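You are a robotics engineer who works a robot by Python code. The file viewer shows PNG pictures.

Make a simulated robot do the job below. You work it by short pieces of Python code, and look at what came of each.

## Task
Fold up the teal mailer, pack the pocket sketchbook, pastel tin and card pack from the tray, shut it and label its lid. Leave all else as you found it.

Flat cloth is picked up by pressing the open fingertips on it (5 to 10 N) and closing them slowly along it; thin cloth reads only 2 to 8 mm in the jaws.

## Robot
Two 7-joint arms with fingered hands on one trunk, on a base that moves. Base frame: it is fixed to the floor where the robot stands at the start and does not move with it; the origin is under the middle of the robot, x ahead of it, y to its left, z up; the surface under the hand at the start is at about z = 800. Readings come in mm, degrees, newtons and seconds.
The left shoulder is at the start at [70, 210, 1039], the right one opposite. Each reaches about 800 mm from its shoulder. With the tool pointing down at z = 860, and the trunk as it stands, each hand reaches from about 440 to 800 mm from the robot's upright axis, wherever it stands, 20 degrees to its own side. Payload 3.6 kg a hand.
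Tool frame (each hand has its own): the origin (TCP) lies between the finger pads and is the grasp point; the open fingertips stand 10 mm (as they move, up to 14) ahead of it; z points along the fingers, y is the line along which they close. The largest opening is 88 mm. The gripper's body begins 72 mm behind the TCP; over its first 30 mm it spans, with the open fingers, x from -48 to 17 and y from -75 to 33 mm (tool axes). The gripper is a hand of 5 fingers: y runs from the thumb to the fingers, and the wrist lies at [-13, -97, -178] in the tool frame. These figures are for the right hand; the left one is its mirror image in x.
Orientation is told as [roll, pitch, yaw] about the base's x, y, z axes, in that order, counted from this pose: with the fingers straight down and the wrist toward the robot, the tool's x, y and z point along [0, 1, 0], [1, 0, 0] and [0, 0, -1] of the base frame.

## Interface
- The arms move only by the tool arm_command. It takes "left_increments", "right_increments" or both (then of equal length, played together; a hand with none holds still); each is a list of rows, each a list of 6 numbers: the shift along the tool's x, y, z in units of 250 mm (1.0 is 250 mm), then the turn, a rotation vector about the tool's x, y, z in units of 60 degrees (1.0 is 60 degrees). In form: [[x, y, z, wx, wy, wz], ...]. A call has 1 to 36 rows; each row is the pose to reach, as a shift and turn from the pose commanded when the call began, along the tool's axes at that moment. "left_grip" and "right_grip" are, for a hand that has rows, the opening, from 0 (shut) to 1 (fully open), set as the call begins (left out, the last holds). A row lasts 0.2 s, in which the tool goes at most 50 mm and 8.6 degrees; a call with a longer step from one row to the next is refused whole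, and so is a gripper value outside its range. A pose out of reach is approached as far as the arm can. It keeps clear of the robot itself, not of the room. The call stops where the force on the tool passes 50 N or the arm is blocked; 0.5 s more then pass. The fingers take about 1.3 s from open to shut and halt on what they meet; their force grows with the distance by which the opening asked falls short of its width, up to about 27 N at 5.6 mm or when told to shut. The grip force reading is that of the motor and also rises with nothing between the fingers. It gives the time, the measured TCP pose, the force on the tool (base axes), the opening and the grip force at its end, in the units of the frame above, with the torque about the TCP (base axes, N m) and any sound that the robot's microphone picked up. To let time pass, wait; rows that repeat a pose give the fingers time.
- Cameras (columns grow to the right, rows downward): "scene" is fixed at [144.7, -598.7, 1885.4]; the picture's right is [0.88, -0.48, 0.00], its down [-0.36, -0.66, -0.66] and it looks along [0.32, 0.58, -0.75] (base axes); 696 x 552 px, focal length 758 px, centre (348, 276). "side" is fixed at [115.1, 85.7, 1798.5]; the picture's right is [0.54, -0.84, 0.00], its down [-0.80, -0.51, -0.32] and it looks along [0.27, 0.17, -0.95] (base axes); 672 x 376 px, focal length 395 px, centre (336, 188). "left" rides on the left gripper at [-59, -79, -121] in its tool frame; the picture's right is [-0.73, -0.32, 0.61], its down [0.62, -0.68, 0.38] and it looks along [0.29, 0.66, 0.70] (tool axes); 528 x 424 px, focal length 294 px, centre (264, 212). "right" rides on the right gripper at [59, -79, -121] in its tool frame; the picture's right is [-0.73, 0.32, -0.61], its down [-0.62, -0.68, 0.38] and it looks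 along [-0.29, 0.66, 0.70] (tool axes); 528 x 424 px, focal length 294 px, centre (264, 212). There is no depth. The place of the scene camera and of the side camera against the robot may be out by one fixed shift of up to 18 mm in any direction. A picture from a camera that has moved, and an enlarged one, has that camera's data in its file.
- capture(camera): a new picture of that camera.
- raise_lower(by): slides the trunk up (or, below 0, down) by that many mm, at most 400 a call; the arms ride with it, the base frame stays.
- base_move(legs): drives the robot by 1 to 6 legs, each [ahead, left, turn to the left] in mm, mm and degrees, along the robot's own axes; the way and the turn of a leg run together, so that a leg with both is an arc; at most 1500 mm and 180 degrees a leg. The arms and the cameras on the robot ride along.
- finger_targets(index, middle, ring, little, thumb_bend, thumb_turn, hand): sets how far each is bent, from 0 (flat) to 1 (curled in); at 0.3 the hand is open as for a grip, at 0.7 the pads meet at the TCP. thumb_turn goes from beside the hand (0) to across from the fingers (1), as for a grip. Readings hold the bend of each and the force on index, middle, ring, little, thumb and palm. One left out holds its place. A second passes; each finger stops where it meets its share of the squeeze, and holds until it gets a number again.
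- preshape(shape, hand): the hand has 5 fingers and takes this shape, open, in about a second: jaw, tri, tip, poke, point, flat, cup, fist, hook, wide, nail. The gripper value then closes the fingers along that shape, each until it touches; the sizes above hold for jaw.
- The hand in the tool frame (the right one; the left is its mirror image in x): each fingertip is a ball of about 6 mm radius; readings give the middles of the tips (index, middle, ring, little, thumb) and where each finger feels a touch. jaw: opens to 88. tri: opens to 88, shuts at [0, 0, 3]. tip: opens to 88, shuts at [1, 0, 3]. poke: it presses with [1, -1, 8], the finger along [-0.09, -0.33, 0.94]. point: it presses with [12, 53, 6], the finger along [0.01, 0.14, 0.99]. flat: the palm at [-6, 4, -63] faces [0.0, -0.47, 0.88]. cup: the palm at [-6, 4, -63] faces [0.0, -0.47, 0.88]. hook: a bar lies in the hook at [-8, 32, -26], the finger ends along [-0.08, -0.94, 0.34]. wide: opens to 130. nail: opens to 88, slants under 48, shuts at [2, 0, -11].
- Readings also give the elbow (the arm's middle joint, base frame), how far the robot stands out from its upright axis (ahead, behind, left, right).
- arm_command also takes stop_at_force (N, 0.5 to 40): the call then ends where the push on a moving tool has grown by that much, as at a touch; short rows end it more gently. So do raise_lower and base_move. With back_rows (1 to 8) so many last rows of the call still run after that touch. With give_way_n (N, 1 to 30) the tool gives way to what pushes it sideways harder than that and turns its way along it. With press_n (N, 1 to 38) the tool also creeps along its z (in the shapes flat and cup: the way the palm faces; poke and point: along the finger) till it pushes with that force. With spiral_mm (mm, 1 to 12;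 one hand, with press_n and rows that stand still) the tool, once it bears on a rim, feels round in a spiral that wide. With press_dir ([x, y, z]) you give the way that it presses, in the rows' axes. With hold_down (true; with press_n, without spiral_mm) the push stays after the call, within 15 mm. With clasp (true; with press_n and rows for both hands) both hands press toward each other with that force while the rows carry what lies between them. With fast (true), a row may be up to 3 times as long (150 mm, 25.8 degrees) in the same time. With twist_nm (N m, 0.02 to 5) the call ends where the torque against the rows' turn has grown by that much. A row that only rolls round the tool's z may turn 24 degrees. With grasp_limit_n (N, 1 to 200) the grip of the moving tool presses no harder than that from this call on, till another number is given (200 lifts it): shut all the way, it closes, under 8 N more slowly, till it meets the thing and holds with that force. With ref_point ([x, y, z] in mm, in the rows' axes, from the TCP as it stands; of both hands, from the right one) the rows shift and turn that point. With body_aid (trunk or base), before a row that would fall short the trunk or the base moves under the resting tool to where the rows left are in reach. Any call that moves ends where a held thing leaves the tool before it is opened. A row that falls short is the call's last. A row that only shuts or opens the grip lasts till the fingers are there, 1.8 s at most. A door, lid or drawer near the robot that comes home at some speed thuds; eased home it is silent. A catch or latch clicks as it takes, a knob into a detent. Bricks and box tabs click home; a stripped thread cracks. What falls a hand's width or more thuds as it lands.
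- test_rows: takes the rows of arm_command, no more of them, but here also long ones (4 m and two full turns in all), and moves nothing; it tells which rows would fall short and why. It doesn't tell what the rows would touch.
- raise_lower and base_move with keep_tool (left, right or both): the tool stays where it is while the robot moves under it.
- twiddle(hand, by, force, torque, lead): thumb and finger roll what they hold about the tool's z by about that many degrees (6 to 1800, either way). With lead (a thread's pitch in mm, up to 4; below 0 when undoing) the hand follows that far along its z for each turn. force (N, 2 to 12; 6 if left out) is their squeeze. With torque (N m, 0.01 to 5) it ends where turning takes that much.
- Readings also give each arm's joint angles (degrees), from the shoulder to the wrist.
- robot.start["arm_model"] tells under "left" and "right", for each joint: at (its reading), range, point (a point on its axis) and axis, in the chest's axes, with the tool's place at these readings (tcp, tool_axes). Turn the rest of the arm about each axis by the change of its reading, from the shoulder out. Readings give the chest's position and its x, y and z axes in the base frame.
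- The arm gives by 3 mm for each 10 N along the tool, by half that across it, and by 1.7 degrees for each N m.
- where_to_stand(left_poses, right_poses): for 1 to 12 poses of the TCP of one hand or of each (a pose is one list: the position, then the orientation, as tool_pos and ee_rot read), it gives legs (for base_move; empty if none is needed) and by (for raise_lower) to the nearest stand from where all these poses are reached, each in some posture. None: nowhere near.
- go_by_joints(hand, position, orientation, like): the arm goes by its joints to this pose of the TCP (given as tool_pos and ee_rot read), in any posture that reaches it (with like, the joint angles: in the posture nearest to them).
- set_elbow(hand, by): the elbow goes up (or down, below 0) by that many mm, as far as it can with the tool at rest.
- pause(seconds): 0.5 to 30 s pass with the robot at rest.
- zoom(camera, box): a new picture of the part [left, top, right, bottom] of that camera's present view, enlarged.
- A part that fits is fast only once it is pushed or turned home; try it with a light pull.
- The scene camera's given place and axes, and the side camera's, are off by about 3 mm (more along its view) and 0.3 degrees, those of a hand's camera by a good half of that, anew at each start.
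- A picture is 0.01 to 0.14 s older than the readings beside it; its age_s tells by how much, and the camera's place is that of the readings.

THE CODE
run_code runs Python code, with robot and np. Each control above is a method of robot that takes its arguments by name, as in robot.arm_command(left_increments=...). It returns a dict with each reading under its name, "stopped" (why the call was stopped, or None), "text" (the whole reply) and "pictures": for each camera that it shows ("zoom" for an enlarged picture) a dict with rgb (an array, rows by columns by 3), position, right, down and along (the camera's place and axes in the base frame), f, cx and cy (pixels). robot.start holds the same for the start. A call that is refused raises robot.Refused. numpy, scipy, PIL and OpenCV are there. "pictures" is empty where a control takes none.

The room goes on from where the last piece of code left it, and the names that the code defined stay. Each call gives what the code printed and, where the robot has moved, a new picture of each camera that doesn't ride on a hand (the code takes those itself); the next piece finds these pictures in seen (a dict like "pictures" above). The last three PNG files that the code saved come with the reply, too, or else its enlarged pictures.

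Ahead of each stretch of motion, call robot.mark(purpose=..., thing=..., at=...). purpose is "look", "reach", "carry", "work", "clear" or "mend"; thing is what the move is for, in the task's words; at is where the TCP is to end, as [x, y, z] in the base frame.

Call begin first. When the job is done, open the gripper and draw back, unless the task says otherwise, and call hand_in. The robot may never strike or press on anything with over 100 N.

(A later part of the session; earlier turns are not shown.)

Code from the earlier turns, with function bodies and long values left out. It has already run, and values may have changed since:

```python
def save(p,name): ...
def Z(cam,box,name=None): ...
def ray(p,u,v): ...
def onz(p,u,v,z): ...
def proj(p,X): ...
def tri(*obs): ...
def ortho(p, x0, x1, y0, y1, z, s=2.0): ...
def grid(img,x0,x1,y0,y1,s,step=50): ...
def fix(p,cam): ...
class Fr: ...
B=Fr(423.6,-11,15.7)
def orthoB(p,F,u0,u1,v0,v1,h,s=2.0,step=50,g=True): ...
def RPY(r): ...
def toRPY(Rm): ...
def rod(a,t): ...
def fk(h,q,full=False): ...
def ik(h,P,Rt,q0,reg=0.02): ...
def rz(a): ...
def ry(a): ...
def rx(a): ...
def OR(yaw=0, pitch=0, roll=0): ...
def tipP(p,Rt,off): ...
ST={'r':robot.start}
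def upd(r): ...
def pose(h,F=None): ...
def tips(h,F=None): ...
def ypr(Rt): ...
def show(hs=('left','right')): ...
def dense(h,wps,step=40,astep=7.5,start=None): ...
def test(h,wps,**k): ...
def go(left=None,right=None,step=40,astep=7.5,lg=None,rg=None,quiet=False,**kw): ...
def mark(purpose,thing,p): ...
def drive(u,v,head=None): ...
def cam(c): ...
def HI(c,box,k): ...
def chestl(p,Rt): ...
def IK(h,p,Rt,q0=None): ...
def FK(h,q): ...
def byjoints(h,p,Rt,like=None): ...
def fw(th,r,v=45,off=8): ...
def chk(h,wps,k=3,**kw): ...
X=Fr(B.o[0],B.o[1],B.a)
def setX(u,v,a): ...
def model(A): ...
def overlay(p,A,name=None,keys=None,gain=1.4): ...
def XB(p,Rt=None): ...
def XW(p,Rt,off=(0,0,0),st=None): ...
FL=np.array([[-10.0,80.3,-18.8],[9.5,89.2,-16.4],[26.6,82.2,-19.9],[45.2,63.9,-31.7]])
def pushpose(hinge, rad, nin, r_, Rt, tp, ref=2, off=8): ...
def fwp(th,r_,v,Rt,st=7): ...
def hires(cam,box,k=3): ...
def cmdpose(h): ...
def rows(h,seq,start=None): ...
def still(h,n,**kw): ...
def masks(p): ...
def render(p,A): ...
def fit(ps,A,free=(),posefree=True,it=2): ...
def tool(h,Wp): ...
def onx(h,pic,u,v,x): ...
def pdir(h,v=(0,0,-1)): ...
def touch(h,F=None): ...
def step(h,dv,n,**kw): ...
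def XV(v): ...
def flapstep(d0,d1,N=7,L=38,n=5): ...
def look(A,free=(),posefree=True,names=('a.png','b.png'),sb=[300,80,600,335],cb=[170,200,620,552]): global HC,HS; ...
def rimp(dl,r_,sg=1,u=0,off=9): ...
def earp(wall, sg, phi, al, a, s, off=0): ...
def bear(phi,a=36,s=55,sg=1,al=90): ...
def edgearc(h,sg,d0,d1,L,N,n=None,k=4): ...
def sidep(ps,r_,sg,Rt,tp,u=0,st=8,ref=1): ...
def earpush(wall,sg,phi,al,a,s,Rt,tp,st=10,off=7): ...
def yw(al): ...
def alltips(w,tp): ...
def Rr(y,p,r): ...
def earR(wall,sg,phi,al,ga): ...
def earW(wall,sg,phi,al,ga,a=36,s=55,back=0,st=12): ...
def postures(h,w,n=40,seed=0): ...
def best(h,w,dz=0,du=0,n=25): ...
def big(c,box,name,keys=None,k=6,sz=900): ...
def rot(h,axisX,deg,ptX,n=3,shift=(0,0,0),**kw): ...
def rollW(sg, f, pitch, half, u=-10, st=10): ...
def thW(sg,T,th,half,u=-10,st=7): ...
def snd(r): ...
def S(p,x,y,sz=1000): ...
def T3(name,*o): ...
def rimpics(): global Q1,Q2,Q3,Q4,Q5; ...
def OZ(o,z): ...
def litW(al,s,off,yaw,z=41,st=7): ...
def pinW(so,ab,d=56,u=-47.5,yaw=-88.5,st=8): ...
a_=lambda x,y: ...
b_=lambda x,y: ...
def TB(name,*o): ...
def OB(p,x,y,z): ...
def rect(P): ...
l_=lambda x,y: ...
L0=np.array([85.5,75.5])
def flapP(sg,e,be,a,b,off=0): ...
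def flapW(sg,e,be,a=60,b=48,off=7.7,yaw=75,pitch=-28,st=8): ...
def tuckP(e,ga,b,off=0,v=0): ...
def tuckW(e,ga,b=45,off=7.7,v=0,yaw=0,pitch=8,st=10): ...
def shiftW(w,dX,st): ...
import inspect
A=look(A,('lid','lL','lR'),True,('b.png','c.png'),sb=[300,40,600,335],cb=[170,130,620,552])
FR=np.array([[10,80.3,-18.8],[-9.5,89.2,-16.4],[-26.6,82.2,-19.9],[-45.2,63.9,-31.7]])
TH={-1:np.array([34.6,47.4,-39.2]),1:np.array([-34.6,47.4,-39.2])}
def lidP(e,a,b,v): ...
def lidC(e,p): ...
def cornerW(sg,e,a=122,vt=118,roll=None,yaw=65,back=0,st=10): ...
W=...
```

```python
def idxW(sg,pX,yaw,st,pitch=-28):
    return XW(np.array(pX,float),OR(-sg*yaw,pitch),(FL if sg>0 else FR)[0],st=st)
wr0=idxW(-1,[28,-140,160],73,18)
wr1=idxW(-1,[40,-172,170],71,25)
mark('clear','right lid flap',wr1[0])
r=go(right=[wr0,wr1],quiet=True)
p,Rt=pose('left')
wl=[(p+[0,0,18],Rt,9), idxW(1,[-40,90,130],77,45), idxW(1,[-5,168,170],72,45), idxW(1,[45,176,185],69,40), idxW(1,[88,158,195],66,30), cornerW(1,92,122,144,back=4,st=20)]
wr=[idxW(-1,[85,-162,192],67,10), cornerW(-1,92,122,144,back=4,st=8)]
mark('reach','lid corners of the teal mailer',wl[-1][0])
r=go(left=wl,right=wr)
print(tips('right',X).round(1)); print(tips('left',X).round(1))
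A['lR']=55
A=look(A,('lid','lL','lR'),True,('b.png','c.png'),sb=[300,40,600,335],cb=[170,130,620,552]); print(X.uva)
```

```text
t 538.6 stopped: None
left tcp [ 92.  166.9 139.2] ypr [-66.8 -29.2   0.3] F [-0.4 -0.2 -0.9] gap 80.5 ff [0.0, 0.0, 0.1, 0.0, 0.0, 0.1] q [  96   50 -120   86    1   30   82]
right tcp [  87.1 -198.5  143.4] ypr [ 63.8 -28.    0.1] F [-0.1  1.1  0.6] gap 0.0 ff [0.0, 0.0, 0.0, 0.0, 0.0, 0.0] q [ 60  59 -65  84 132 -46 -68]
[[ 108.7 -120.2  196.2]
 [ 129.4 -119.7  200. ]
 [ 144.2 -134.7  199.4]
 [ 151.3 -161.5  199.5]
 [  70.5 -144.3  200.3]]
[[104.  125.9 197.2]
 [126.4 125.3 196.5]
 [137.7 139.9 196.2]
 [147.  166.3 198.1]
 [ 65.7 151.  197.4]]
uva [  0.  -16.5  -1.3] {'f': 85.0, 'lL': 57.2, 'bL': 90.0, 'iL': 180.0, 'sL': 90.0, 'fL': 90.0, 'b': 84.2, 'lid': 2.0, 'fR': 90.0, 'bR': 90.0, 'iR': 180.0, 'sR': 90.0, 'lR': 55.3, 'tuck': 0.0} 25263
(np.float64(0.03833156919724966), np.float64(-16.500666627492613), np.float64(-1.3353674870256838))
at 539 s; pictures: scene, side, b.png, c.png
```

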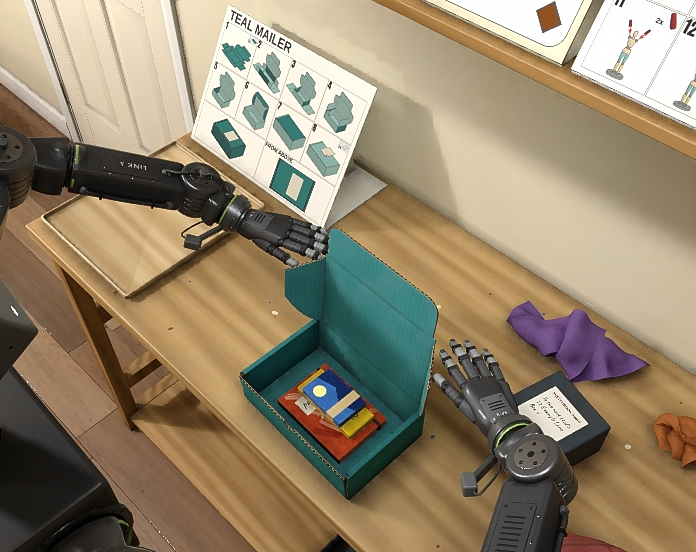

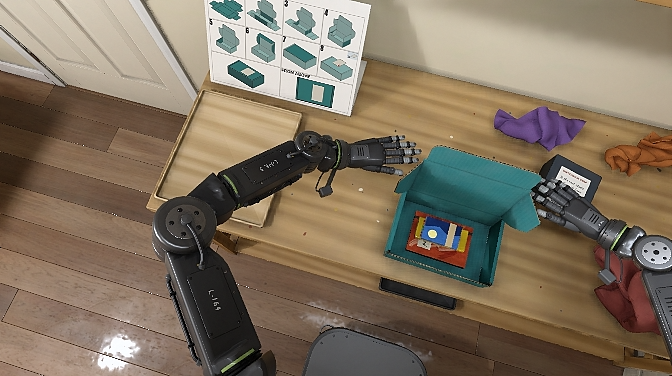

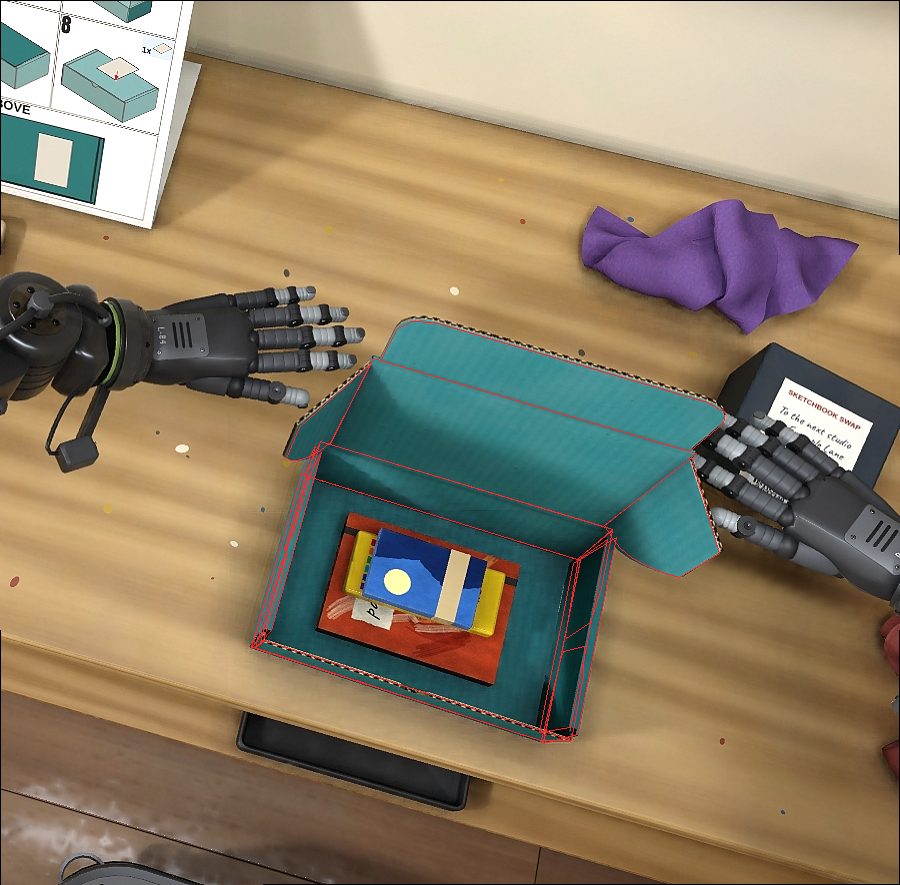

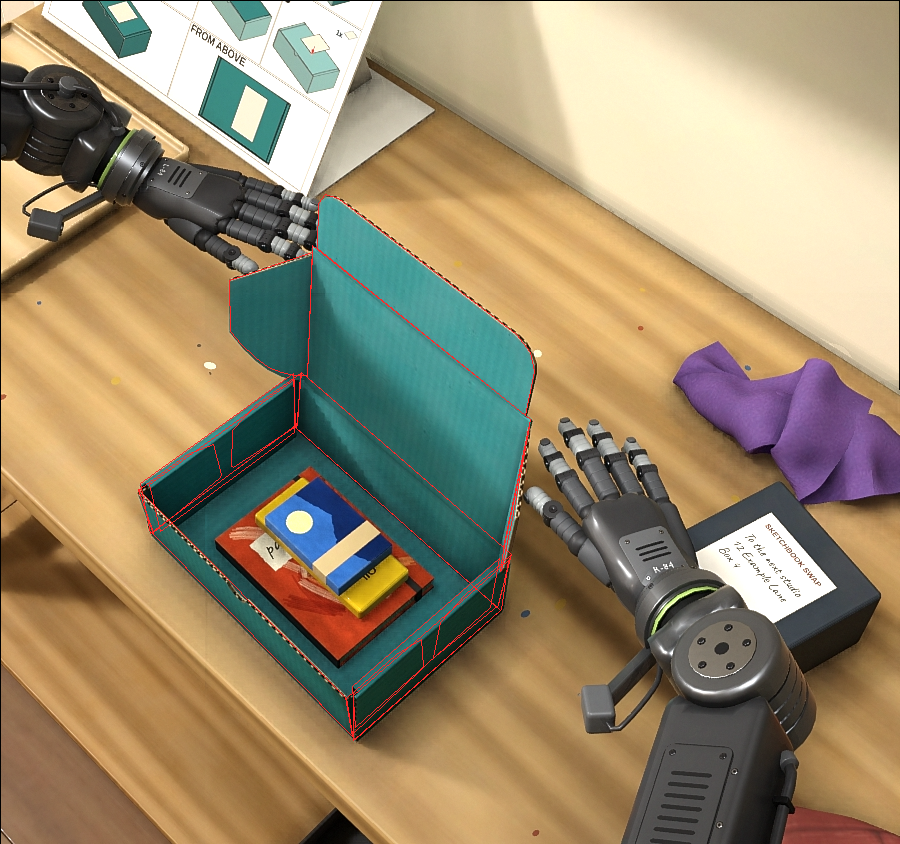

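```python
W={sg:[cornerW(sg,93,122,138,st=8),cornerW(sg,92,122,118,st=5),cornerW(sg,84,121,118,st=7),cornerW(sg,76,119,118,st=8)] for sg in (1,-1)}
mark('work','lid and side flaps of the teal mailer',W[-1][-1][0])
r=go(left=W[1],right=W[-1])
for h in ('left','right'): print(h,tips(h,X).round(1)[[0,4]].tolist(),touch(h))
A.update(lR=95,lL=95,lid=20)
A=look(A,('lid','lL','lR','b'),True,('b.png','c.png'),sb=[300,40,600,335],cb=[170,130,620,552]); print(X.uva)
```

```text
t 541.4 stopped: None
left tcp [ 69.6 137.1 141. ] ypr [-70.1 -31.5   7.8] F [2.1 2.8 2.2] gap 80.5 ff [2.7, 0.1, 0.0, 0.0, 1.9, 0.0] q [  92   54 -114   98   -1   18   75]
right tcp [  59.4 -171.7  137.3] ypr [ 67.5 -30.8  -8.5] F [ 0.1 -1.9  0. ] gap 0.0 ff [0.6, 0.0, 0.0, 0.1, 2.1, 0.1] q [ 54  64 -64  97 131 -33 -72]
left [[77.1, 96.6, 199.7], [38.5, 119.2, 195.0]] [[61.9, 113.4, 204.9], None, None, None, [34.9, 113.5, 198.8]]
right [[71.0, -92.5, 199.2], [34.7, -117.8, 190.4]] [[56.3, -108.4, 202.7], None, None, None, [29.7, -111.0, 192.5]]
uva [ -7.  -13.4  -2.7] {'f': 85.0, 'lL': 99.4, 'bL': 90.0, 'iL': 180.0, 'sL': 90.0, 'fL': 90.0, 'b': 84.6, 'lid': 15.4, 'fR': 90.0, 'bR': 90.0, 'iR': 180.0, 'sR': 90.0, 'lR': 91.9, 'tuck': 0.0} 25558
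(np.float64(-6.951507841168762), np.float64(-13.380146587912234), np.float64(-2.6592443864689486))
at 541 s; pictures: scene, side, b.png, c.png
```

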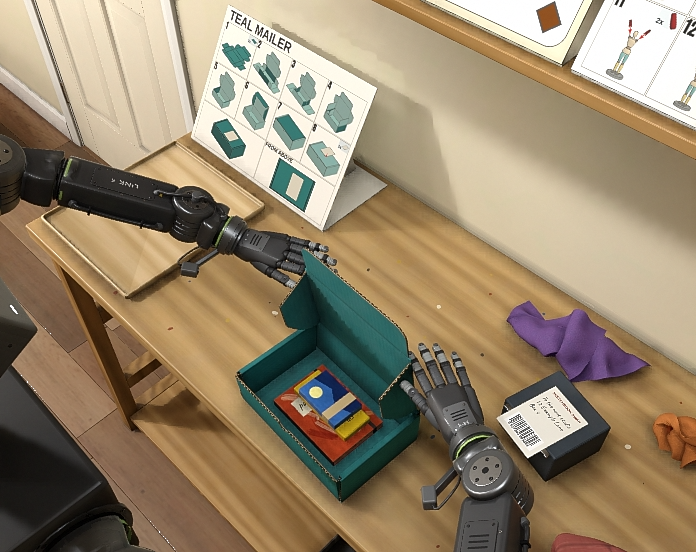

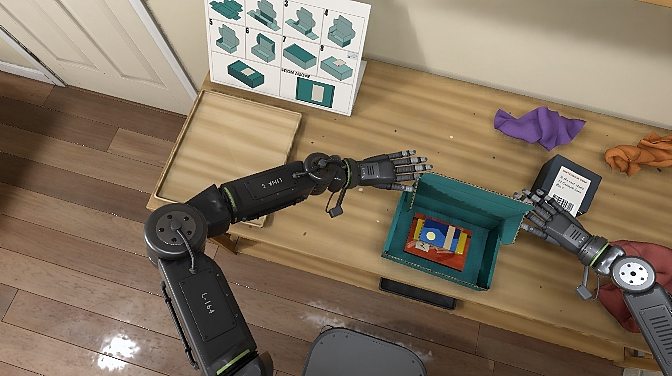

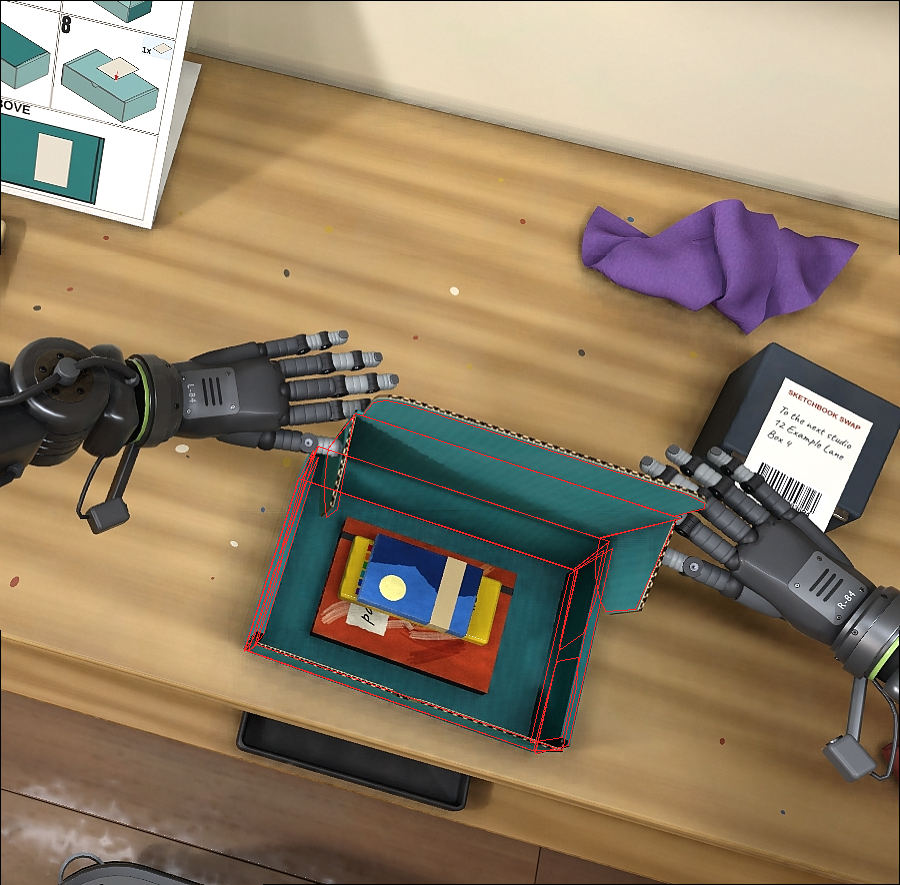

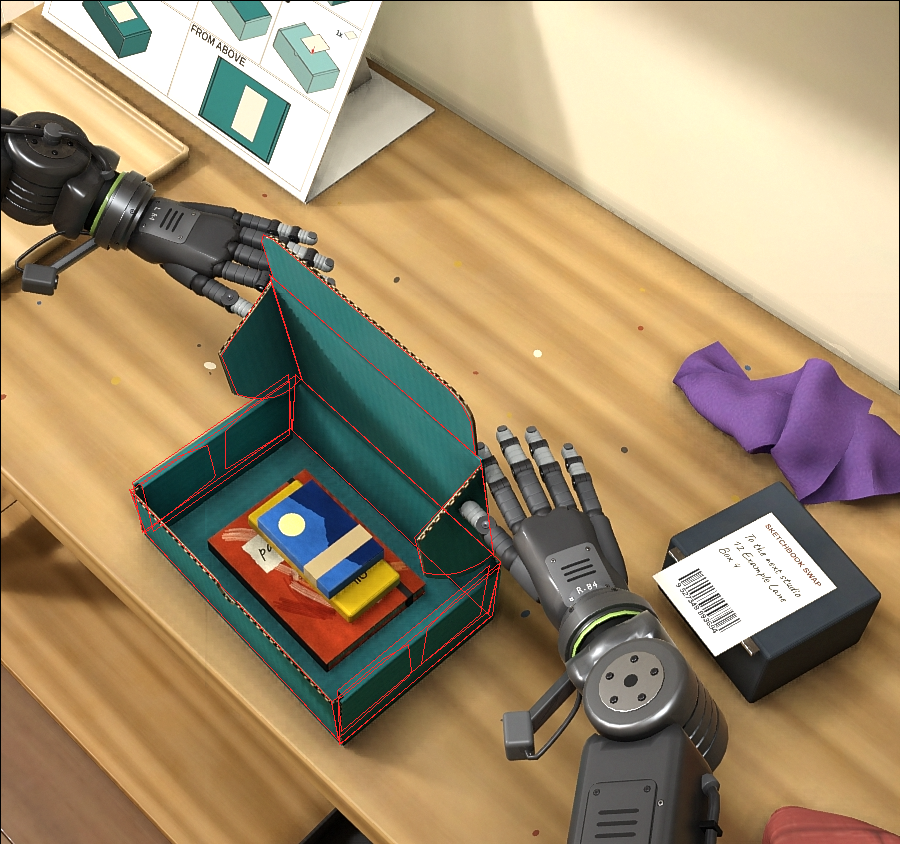

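```python
for h,sg in (('left',1),('right',-1)):
    t=tips(h,X); print(h,lidC(80,t[0]).round(1),lidC(80,t[4]).round(1))
W={sg:[cornerW(sg,e,a,117.5,st=7) for e,a in ((76,114),(69,108),(60,104),(50,102))] for sg in (1,-1)}
r=go(left=W[1],right=W[-1])
for h in ('left','right'): print(h,tips(h,X).round(1)[[0,4]].tolist(),touch(h))
A.update(lR=95,lL=95,lid=45)
A=look(A,('lid','lL','lR'),True,('b.png','c.png'),sb=[300,40,600,335],cb=[170,130,620,552]); print(X.uva)
```

```text
left [122.9 -18.1  95.5] [125.1  21.3 117.3]
right [122.7 -16.3 -93.7] [ 120.2   20.4 -119.8]
t 543.7 stopped: None
left tcp [ 36.7 139.5 104.3] ypr [-80.3 -34.6  23.8] F [0.6 3.3 0.2] gap 80.5 ff [1.4, 0.0, 0.1, 0.0, 2.7, 0.0] q [ 68  60 -94 105  -2  13  51]
right tcp [  23.2 -167.5  105.9] ypr [ 74.9 -35.  -23.2] F [ 1.1 -3.3  1. ] gap 80.7 ff [1.4, 0.1, 0.0, 0.0, 2.5, 0.0] q [ 32  67 -50 107 139 -22 -97]
left [[30.0, 94.3, 164.0], [-4.2, 118.9, 148.9]] [[13.8, 112.8, 167.3], None, None, None, [-9.6, 112.2, 149.7]]
right [[33.5, -92.2, 165.5], [-0.9, -117.5, 152.6]] [[18.3, -110.4, 165.5], None, None, None, [-6.1, -111.2, 153.7]]
uva [-11.5 -13.5  -1.5] {'f': 85.0, 'lL': 100.3, 'bL': 90.0, 'iL': 180.0, 'sL': 90.0, 'fL': 90.0, 'b': 84.6, 'lid': 41.3, 'fR': 90.0, 'bR': 90.0, 'iR': 180.0, 'sR': 90.0, 'lR': 98.1, 'tuck': 0.0} 22064
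(np.float64(-11.53376767208655), np.float64(-13.495921471429728), np.float64(-1.5033584027437692))
at 544 s; pictures: scene, side, b.png, c.png
```

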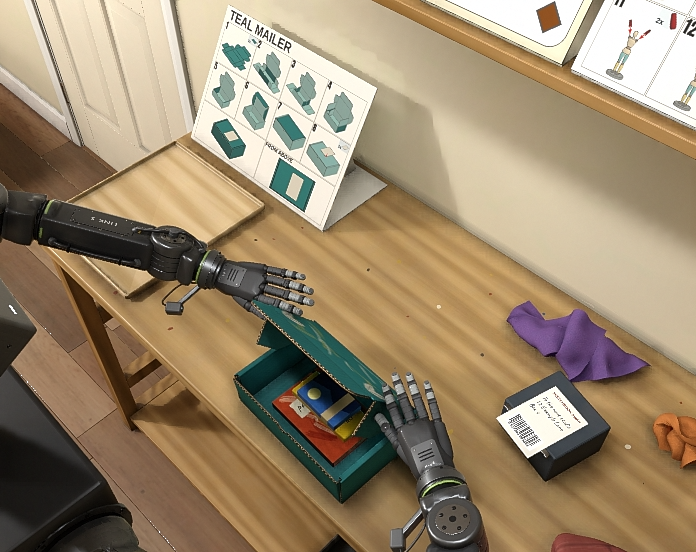

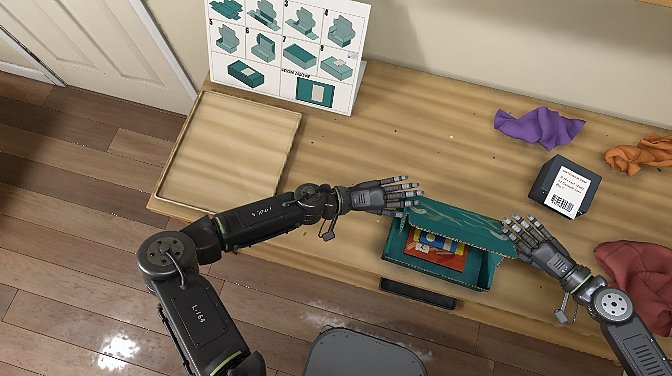

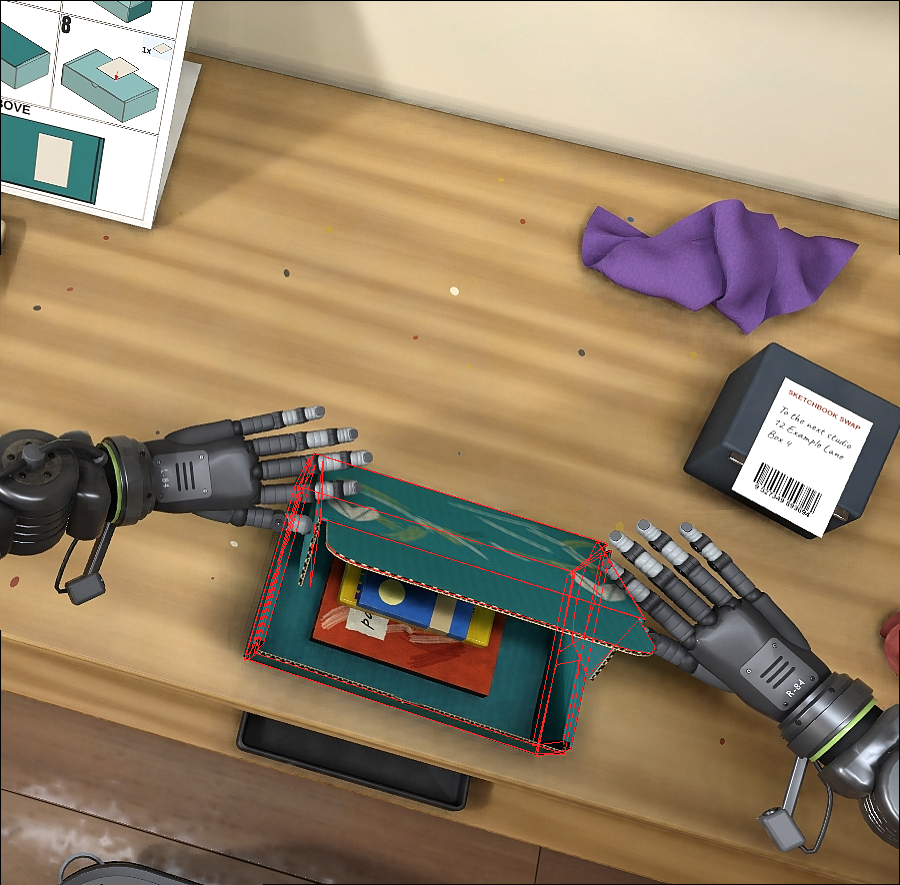

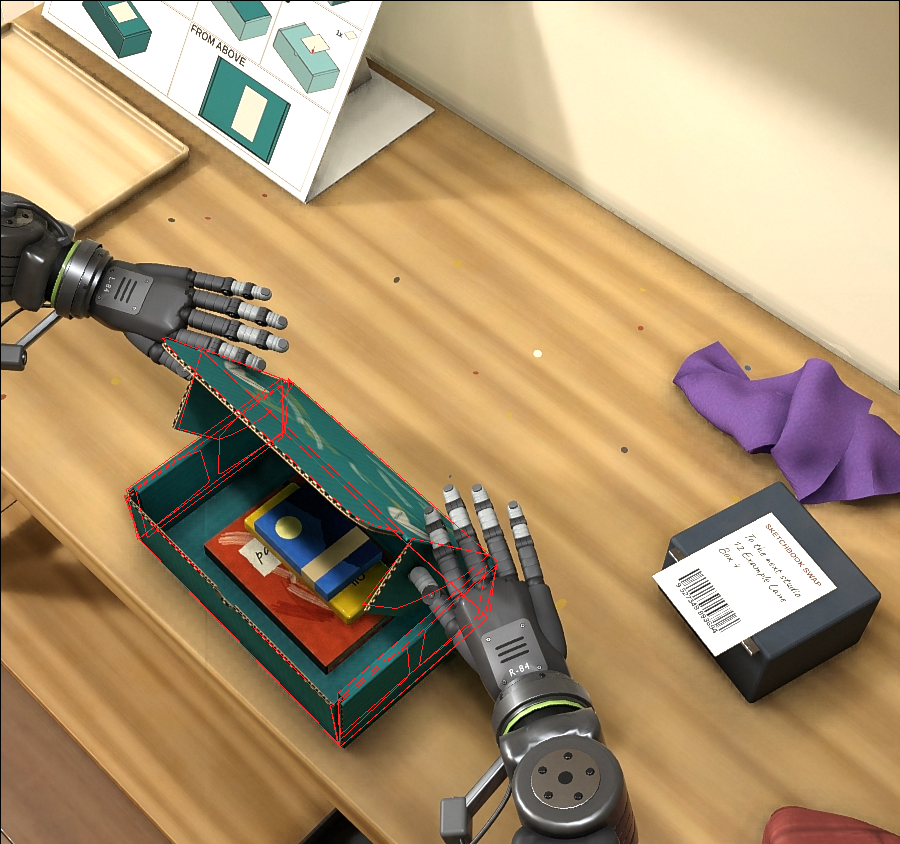

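```python
W={sg:[cornerW(sg,e,a,vt,roll=ro,st=8) for e,a,vt,ro in ((46,102,118,22),(39,103,119,23),(32,104,123,23),(25,105,126,22),(18,106,126,22))] for sg in (1,-1)}
mark('work','lid of the teal mailer',W[-1][-1][0])
r=go(left=W[1],right=W[-1],stop_at_force=None) if False else go(left=W[1],right=W[-1])
for h in ('left','right'): print(h,tips(h,X).round(1)[[0,4]].tolist(),touch(h))
A.update(lR=89,lL=89,lid=75)
A=look(A,('lid','tuck'),True,('b.png','c.png'),sb=[300,100,600,335],cb=[170,230,620,552]); print(X.uva)
```

```text
t 546.4 stopped: None
left tcp [ -8.8 147.7  63.6] ypr [-79.2 -35.3  24.4] F [ 3.1 -0.6  2.3] gap 0.0 ff [3.0, 0.0, 0.0, 0.0, 0.0, 0.1] q [ 48  64 -80 110   0  11  39]
right tcp [ -16.7 -176.2   60.9] ypr [ 76.3 -35.2 -24.8] F [-0.   0.2  0.1] gap 0.0 ff [0.0, 0.0, 0.1, 0.1, 0.0, 0.0] q [  11   66  -36  109  142  -23 -110]
left [[-5.5, 101.4, 124.4], [-42.1, 125.7, 108.9]] [[-14.2, 111.7, 122.3], None, None, None, None]
right [[-11.5, -101.0, 126.5], [-41.6, -126.6, 106.8]] []
uva [-22.1 -11.8  -1.5] {'f': 85.0, 'lL': 89.0, 'bL': 90.0, 'iL': 180.0, 'sL': 90.0, 'fL': 90.0, 'b': 84.6, 'lid': 66.6, 'fR': 90.0, 'bR': 90.0, 'iR': 180.0, 'sR': 90.0, 'lR': 89.0, 'tuck': 6.6} 3292
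(np.float64(-22.135003628081712), np.float64(-11.756971054079852), np.float64(-1.4889543834083971))
at 546 s; pictures: scene, side, b.png, c.png
```

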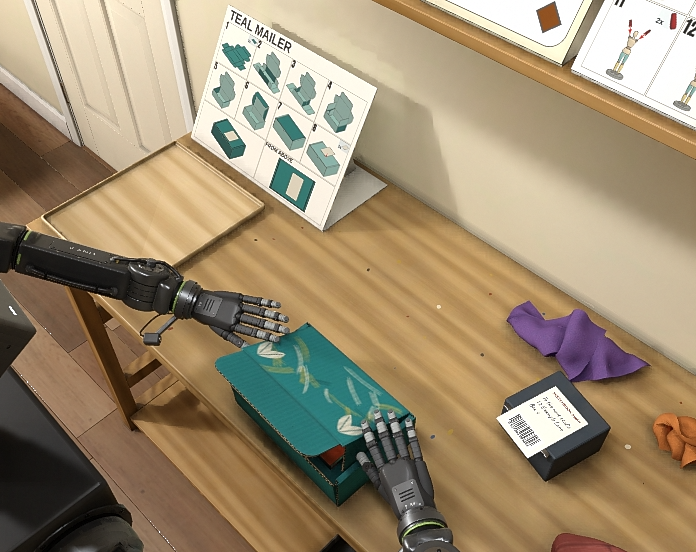

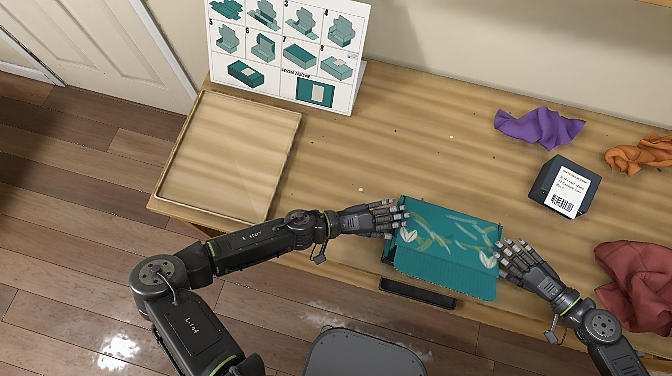

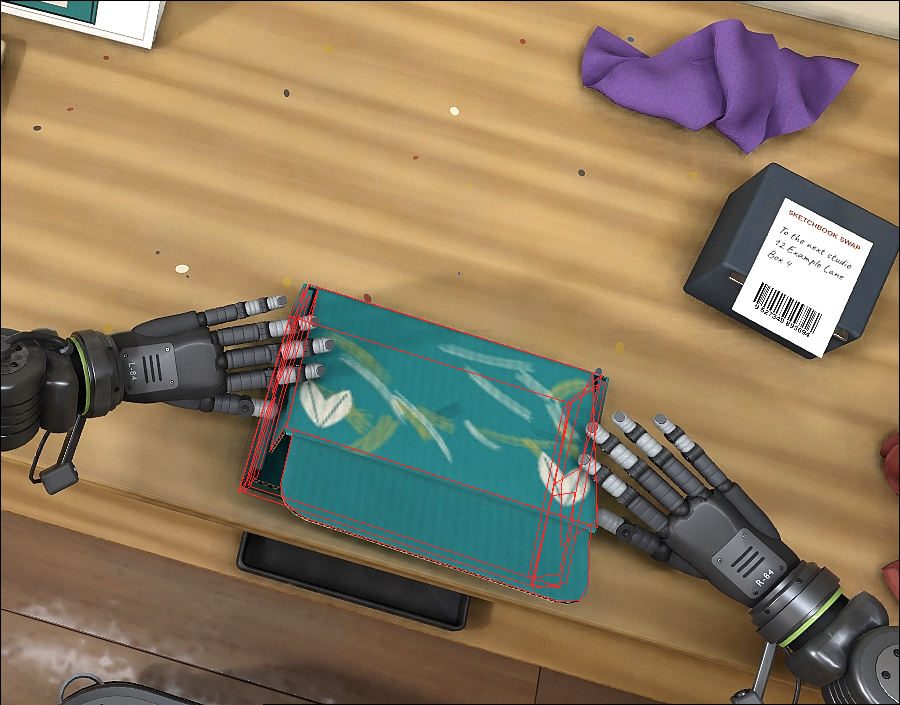

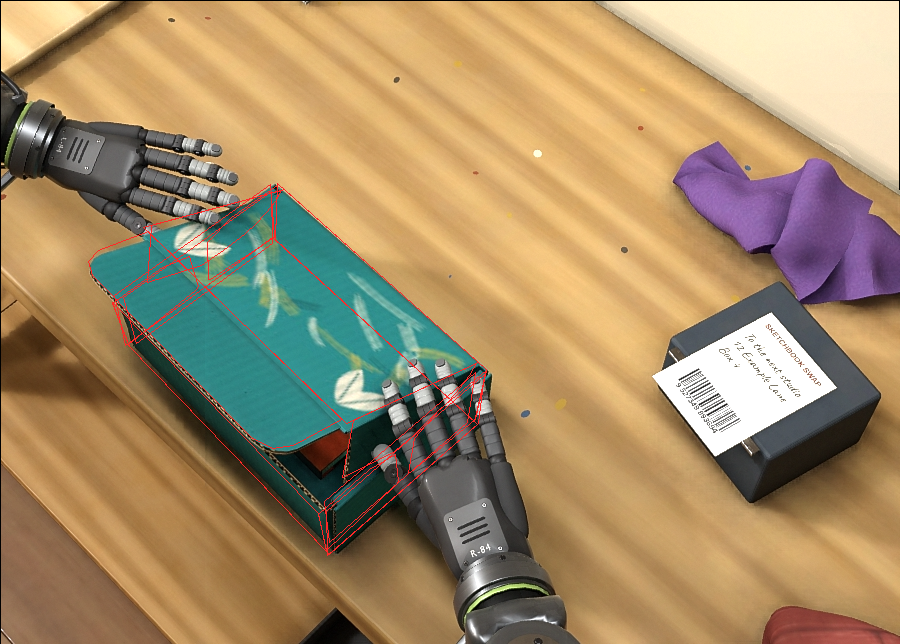

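```python
A.update(tuck=0,lid=68.5)
A=look(A,('lid',),True,None,sb=[300,100,600,335],cb=[170,230,620,552]); print(X.uva)
p1=big('scene',[200,305,440,520],'a.png',k=5); p2=big('side',[365,180,525,320],'b.png',k=6)
overlay(p1,A,'c.png'); 
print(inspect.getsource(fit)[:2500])
```

```text
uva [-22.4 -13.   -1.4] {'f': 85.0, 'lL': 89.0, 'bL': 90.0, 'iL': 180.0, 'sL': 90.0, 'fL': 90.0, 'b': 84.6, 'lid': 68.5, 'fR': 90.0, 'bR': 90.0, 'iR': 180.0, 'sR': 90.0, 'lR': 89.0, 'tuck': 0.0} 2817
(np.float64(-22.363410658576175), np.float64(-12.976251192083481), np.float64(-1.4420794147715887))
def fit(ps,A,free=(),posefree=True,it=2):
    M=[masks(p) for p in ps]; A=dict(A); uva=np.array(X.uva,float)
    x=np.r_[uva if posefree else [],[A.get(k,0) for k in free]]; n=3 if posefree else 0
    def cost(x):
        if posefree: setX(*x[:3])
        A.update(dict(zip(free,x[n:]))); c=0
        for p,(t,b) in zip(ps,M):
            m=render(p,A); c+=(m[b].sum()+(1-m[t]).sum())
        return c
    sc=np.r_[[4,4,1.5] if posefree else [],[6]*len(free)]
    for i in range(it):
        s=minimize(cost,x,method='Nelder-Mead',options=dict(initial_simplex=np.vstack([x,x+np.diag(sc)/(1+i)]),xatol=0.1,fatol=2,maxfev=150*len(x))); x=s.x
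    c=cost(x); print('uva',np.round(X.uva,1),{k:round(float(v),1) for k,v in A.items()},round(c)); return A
at 546 s; pictures: a.png, b.png, c.png
```

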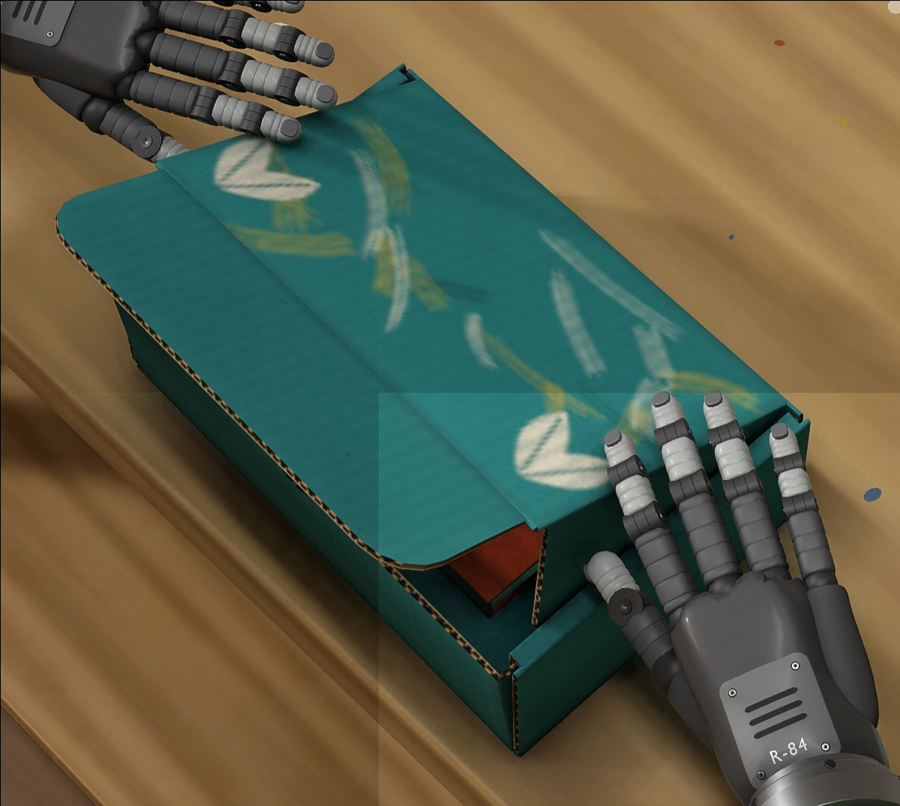

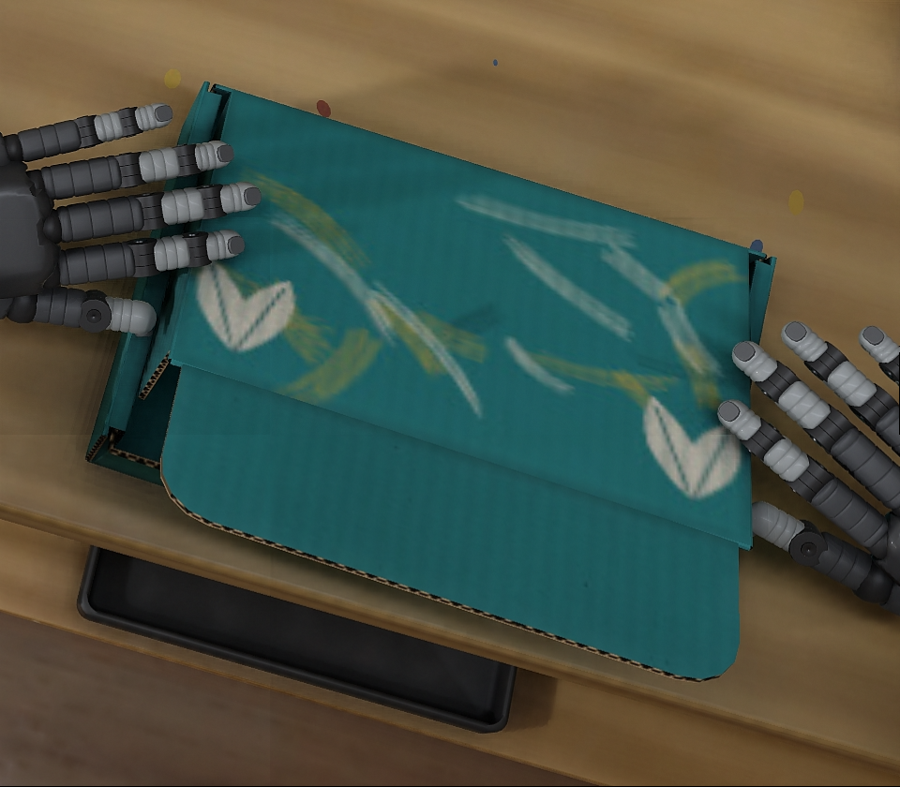

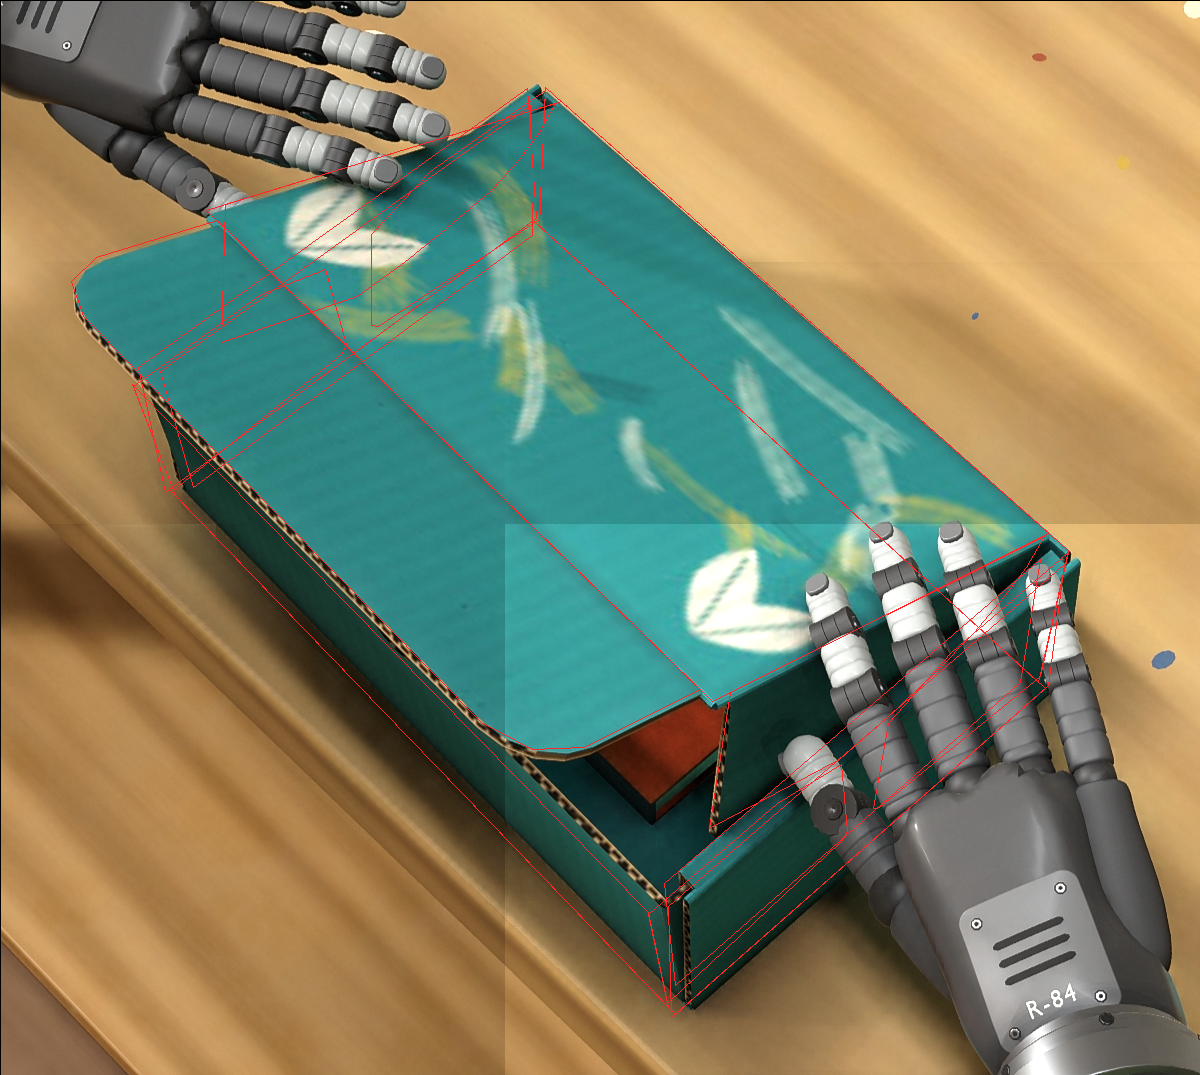

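```python
setX(-17.5,-14,-1.4); A.update(b=89,lid=64)
A=look(A,('lid','b','f'),True,None,sb=[300,100,600,335],cb=[170,230,620,552]); print(X.uva)
overlay(p1,A,'a.png'); overlay(p2,A,'b.png')
T3('FR bottom',S(p1,520,756,900),S(p1,520,756,900)) if False else None
print('FR bottom',OZ(S(p1,520,756,900),0),'FR top',OZ(S(p1,517,672,900),75),'FL bottom',OZ(S(p1,136,366,900),0))
T3('lid FR corner',S(p1,538,530,900),S(p2,752,548,900)); T3('lid FL corner',S(p1,156,162,900),S(p2,170,358,900))
T3('lid BL corner',S(p1,412,72,900),S(p2,228,92,900)); T3('rim BL',S(p1,404,64,900),S(p2,207,82,900)); T3('rim BR',S(p1,810,422,900),S(p2,776,258,900))
print('side FL top',OZ(S(p2,87,461,900),0),OZ(S(p2,103,432,900),77))
```

```text
uva [-17.4 -13.1  -1.5] {'f': 90.5, 'lL': 89.0, 'bL': 90.0, 'iL': 180.0, 'sL': 90.0, 'fL': 90.0, 'b': 89.1, 'lid': 63.7, 'fR': 90.0, 'bR': 90.0, 'iR': 180.0, 'sR': 90.0, 'lR': 89.0, 'tuck': 0.0} 2069
(np.float64(-17.35866183512305), np.float64(-13.138812447281978), np.float64(-1.526174277362614))
FR bottom [ -78.1 -125.1    0. ] FR top [ -78.5 -124.8   75. ] FL bottom [-80.5 123.5   0. ]
lid FR corner [ -57.2 -113.9  144.2] [0.1 0.1]
lid FL corner [-57.  113.8 142.7] [0.9 0.9]
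lid BL corner [ 78.2 115.7  79.6] [0.1 0.1]
rim BL [ 81.7 125.2  73.5] [0.4 0.4]
rim BR [  81.9 -125.4   74.2] [0. 0.]
side FL top [-79.8 124.5   0. ] [-79.6 126.2  77. ]
at 546 s; pictures: a.png, b.png
```

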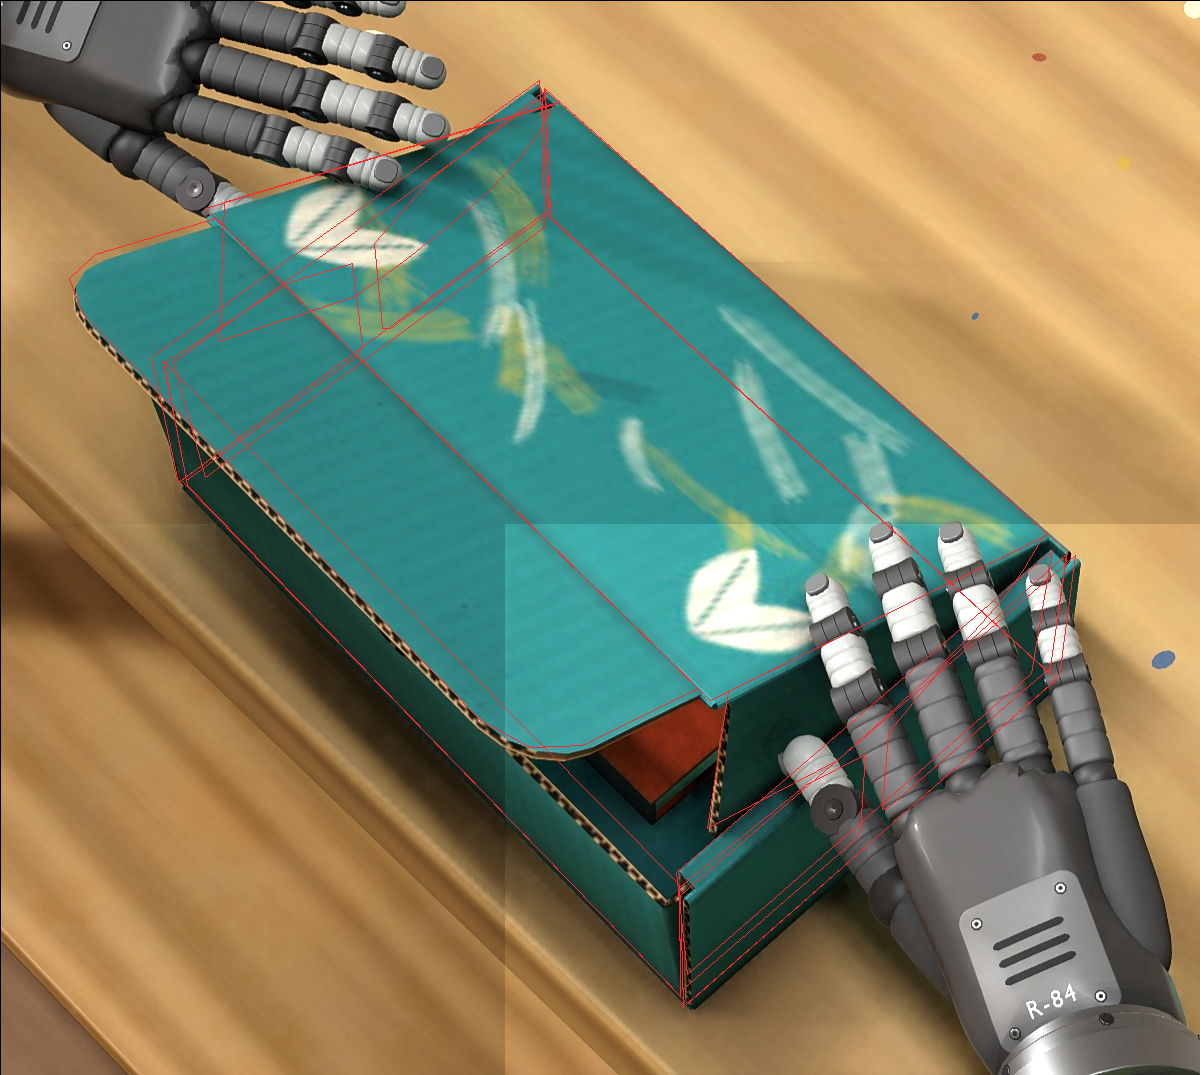

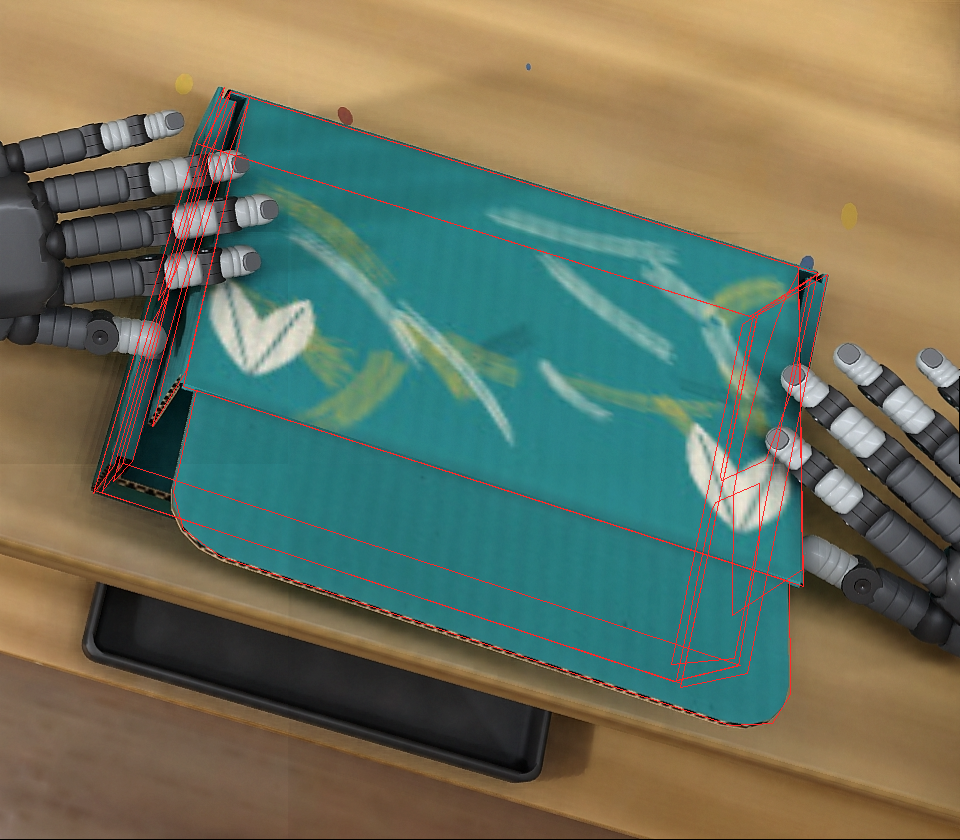

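```python
A['f']=85
print(np.array(ST['r']['left_fingertips'])[0])
L0=np.array([83.,76.])
W={sg:[cornerW(sg,e,a,126,roll=22,st=7) for e,a in ((30,100),(37,100))] for sg in (1,-1)}
mark('clear','lid of the teal mailer',W[-1][-1][0])
r=go(left=W[1],right=W[-1])
for h in ('left','right'): print(h,tips(h,X).round(1)[[0,4]].tolist(),touch(h))
A.update(lid=58,b=86)
A=look(A,('lid','b'),True,('b.png','c.png'),sb=[300,100,600,335],cb=[170,230,620,552]); print(X.uva,'e',180-A['b']-A['lid'])
```

```text
[ -8.4  82.1 -21.8]
t 548.0 stopped: None
left tcp [  6.9 147.9  89.1] ypr [-79.8 -35.1  24.7] F [-0.5 -0.3 -0.9] gap 80.5 ff [0.0, 0.0, 0.1, 0.1, 0.0, 0.0] q [ 58  64 -86 110  -1  11  45]
right tcp [  -3.6 -174.5   90.6] ypr [ 76.6 -34.7 -24.4] F [0.4 0.6 0.1] gap 0.0 ff [0.0, 0.0, 0.0, 0.0, 0.0, 0.1] q [  18   68  -39  110  139  -23 -102]
left [[14.2, 101.9, 147.2], [-21.1, 126.2, 134.1]] []
right [[13.8, -99.6, 148.7], [-22.6, -124.9, 136.5]] []
uva [-17.2 -13.1  -1.3] {'f': 85.0, 'lL': 89.0, 'bL': 90.0, 'iL': 180.0, 'sL': 90.0, 'fL': 90.0, 'b': 89.7, 'lid': 49.4, 'fR': 90.0, 'bR': 90.0, 'iR': 180.0, 'sR': 90.0, 'lR': 89.0, 'tuck': 0.0} 3882
(np.float64(-17.216645491418788), np.float64(-13.109538326066271), np.float64(-1.268217755308406)) e 40.99083624974085
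at 548 s; pictures: scene, side, b.png, c.png
```

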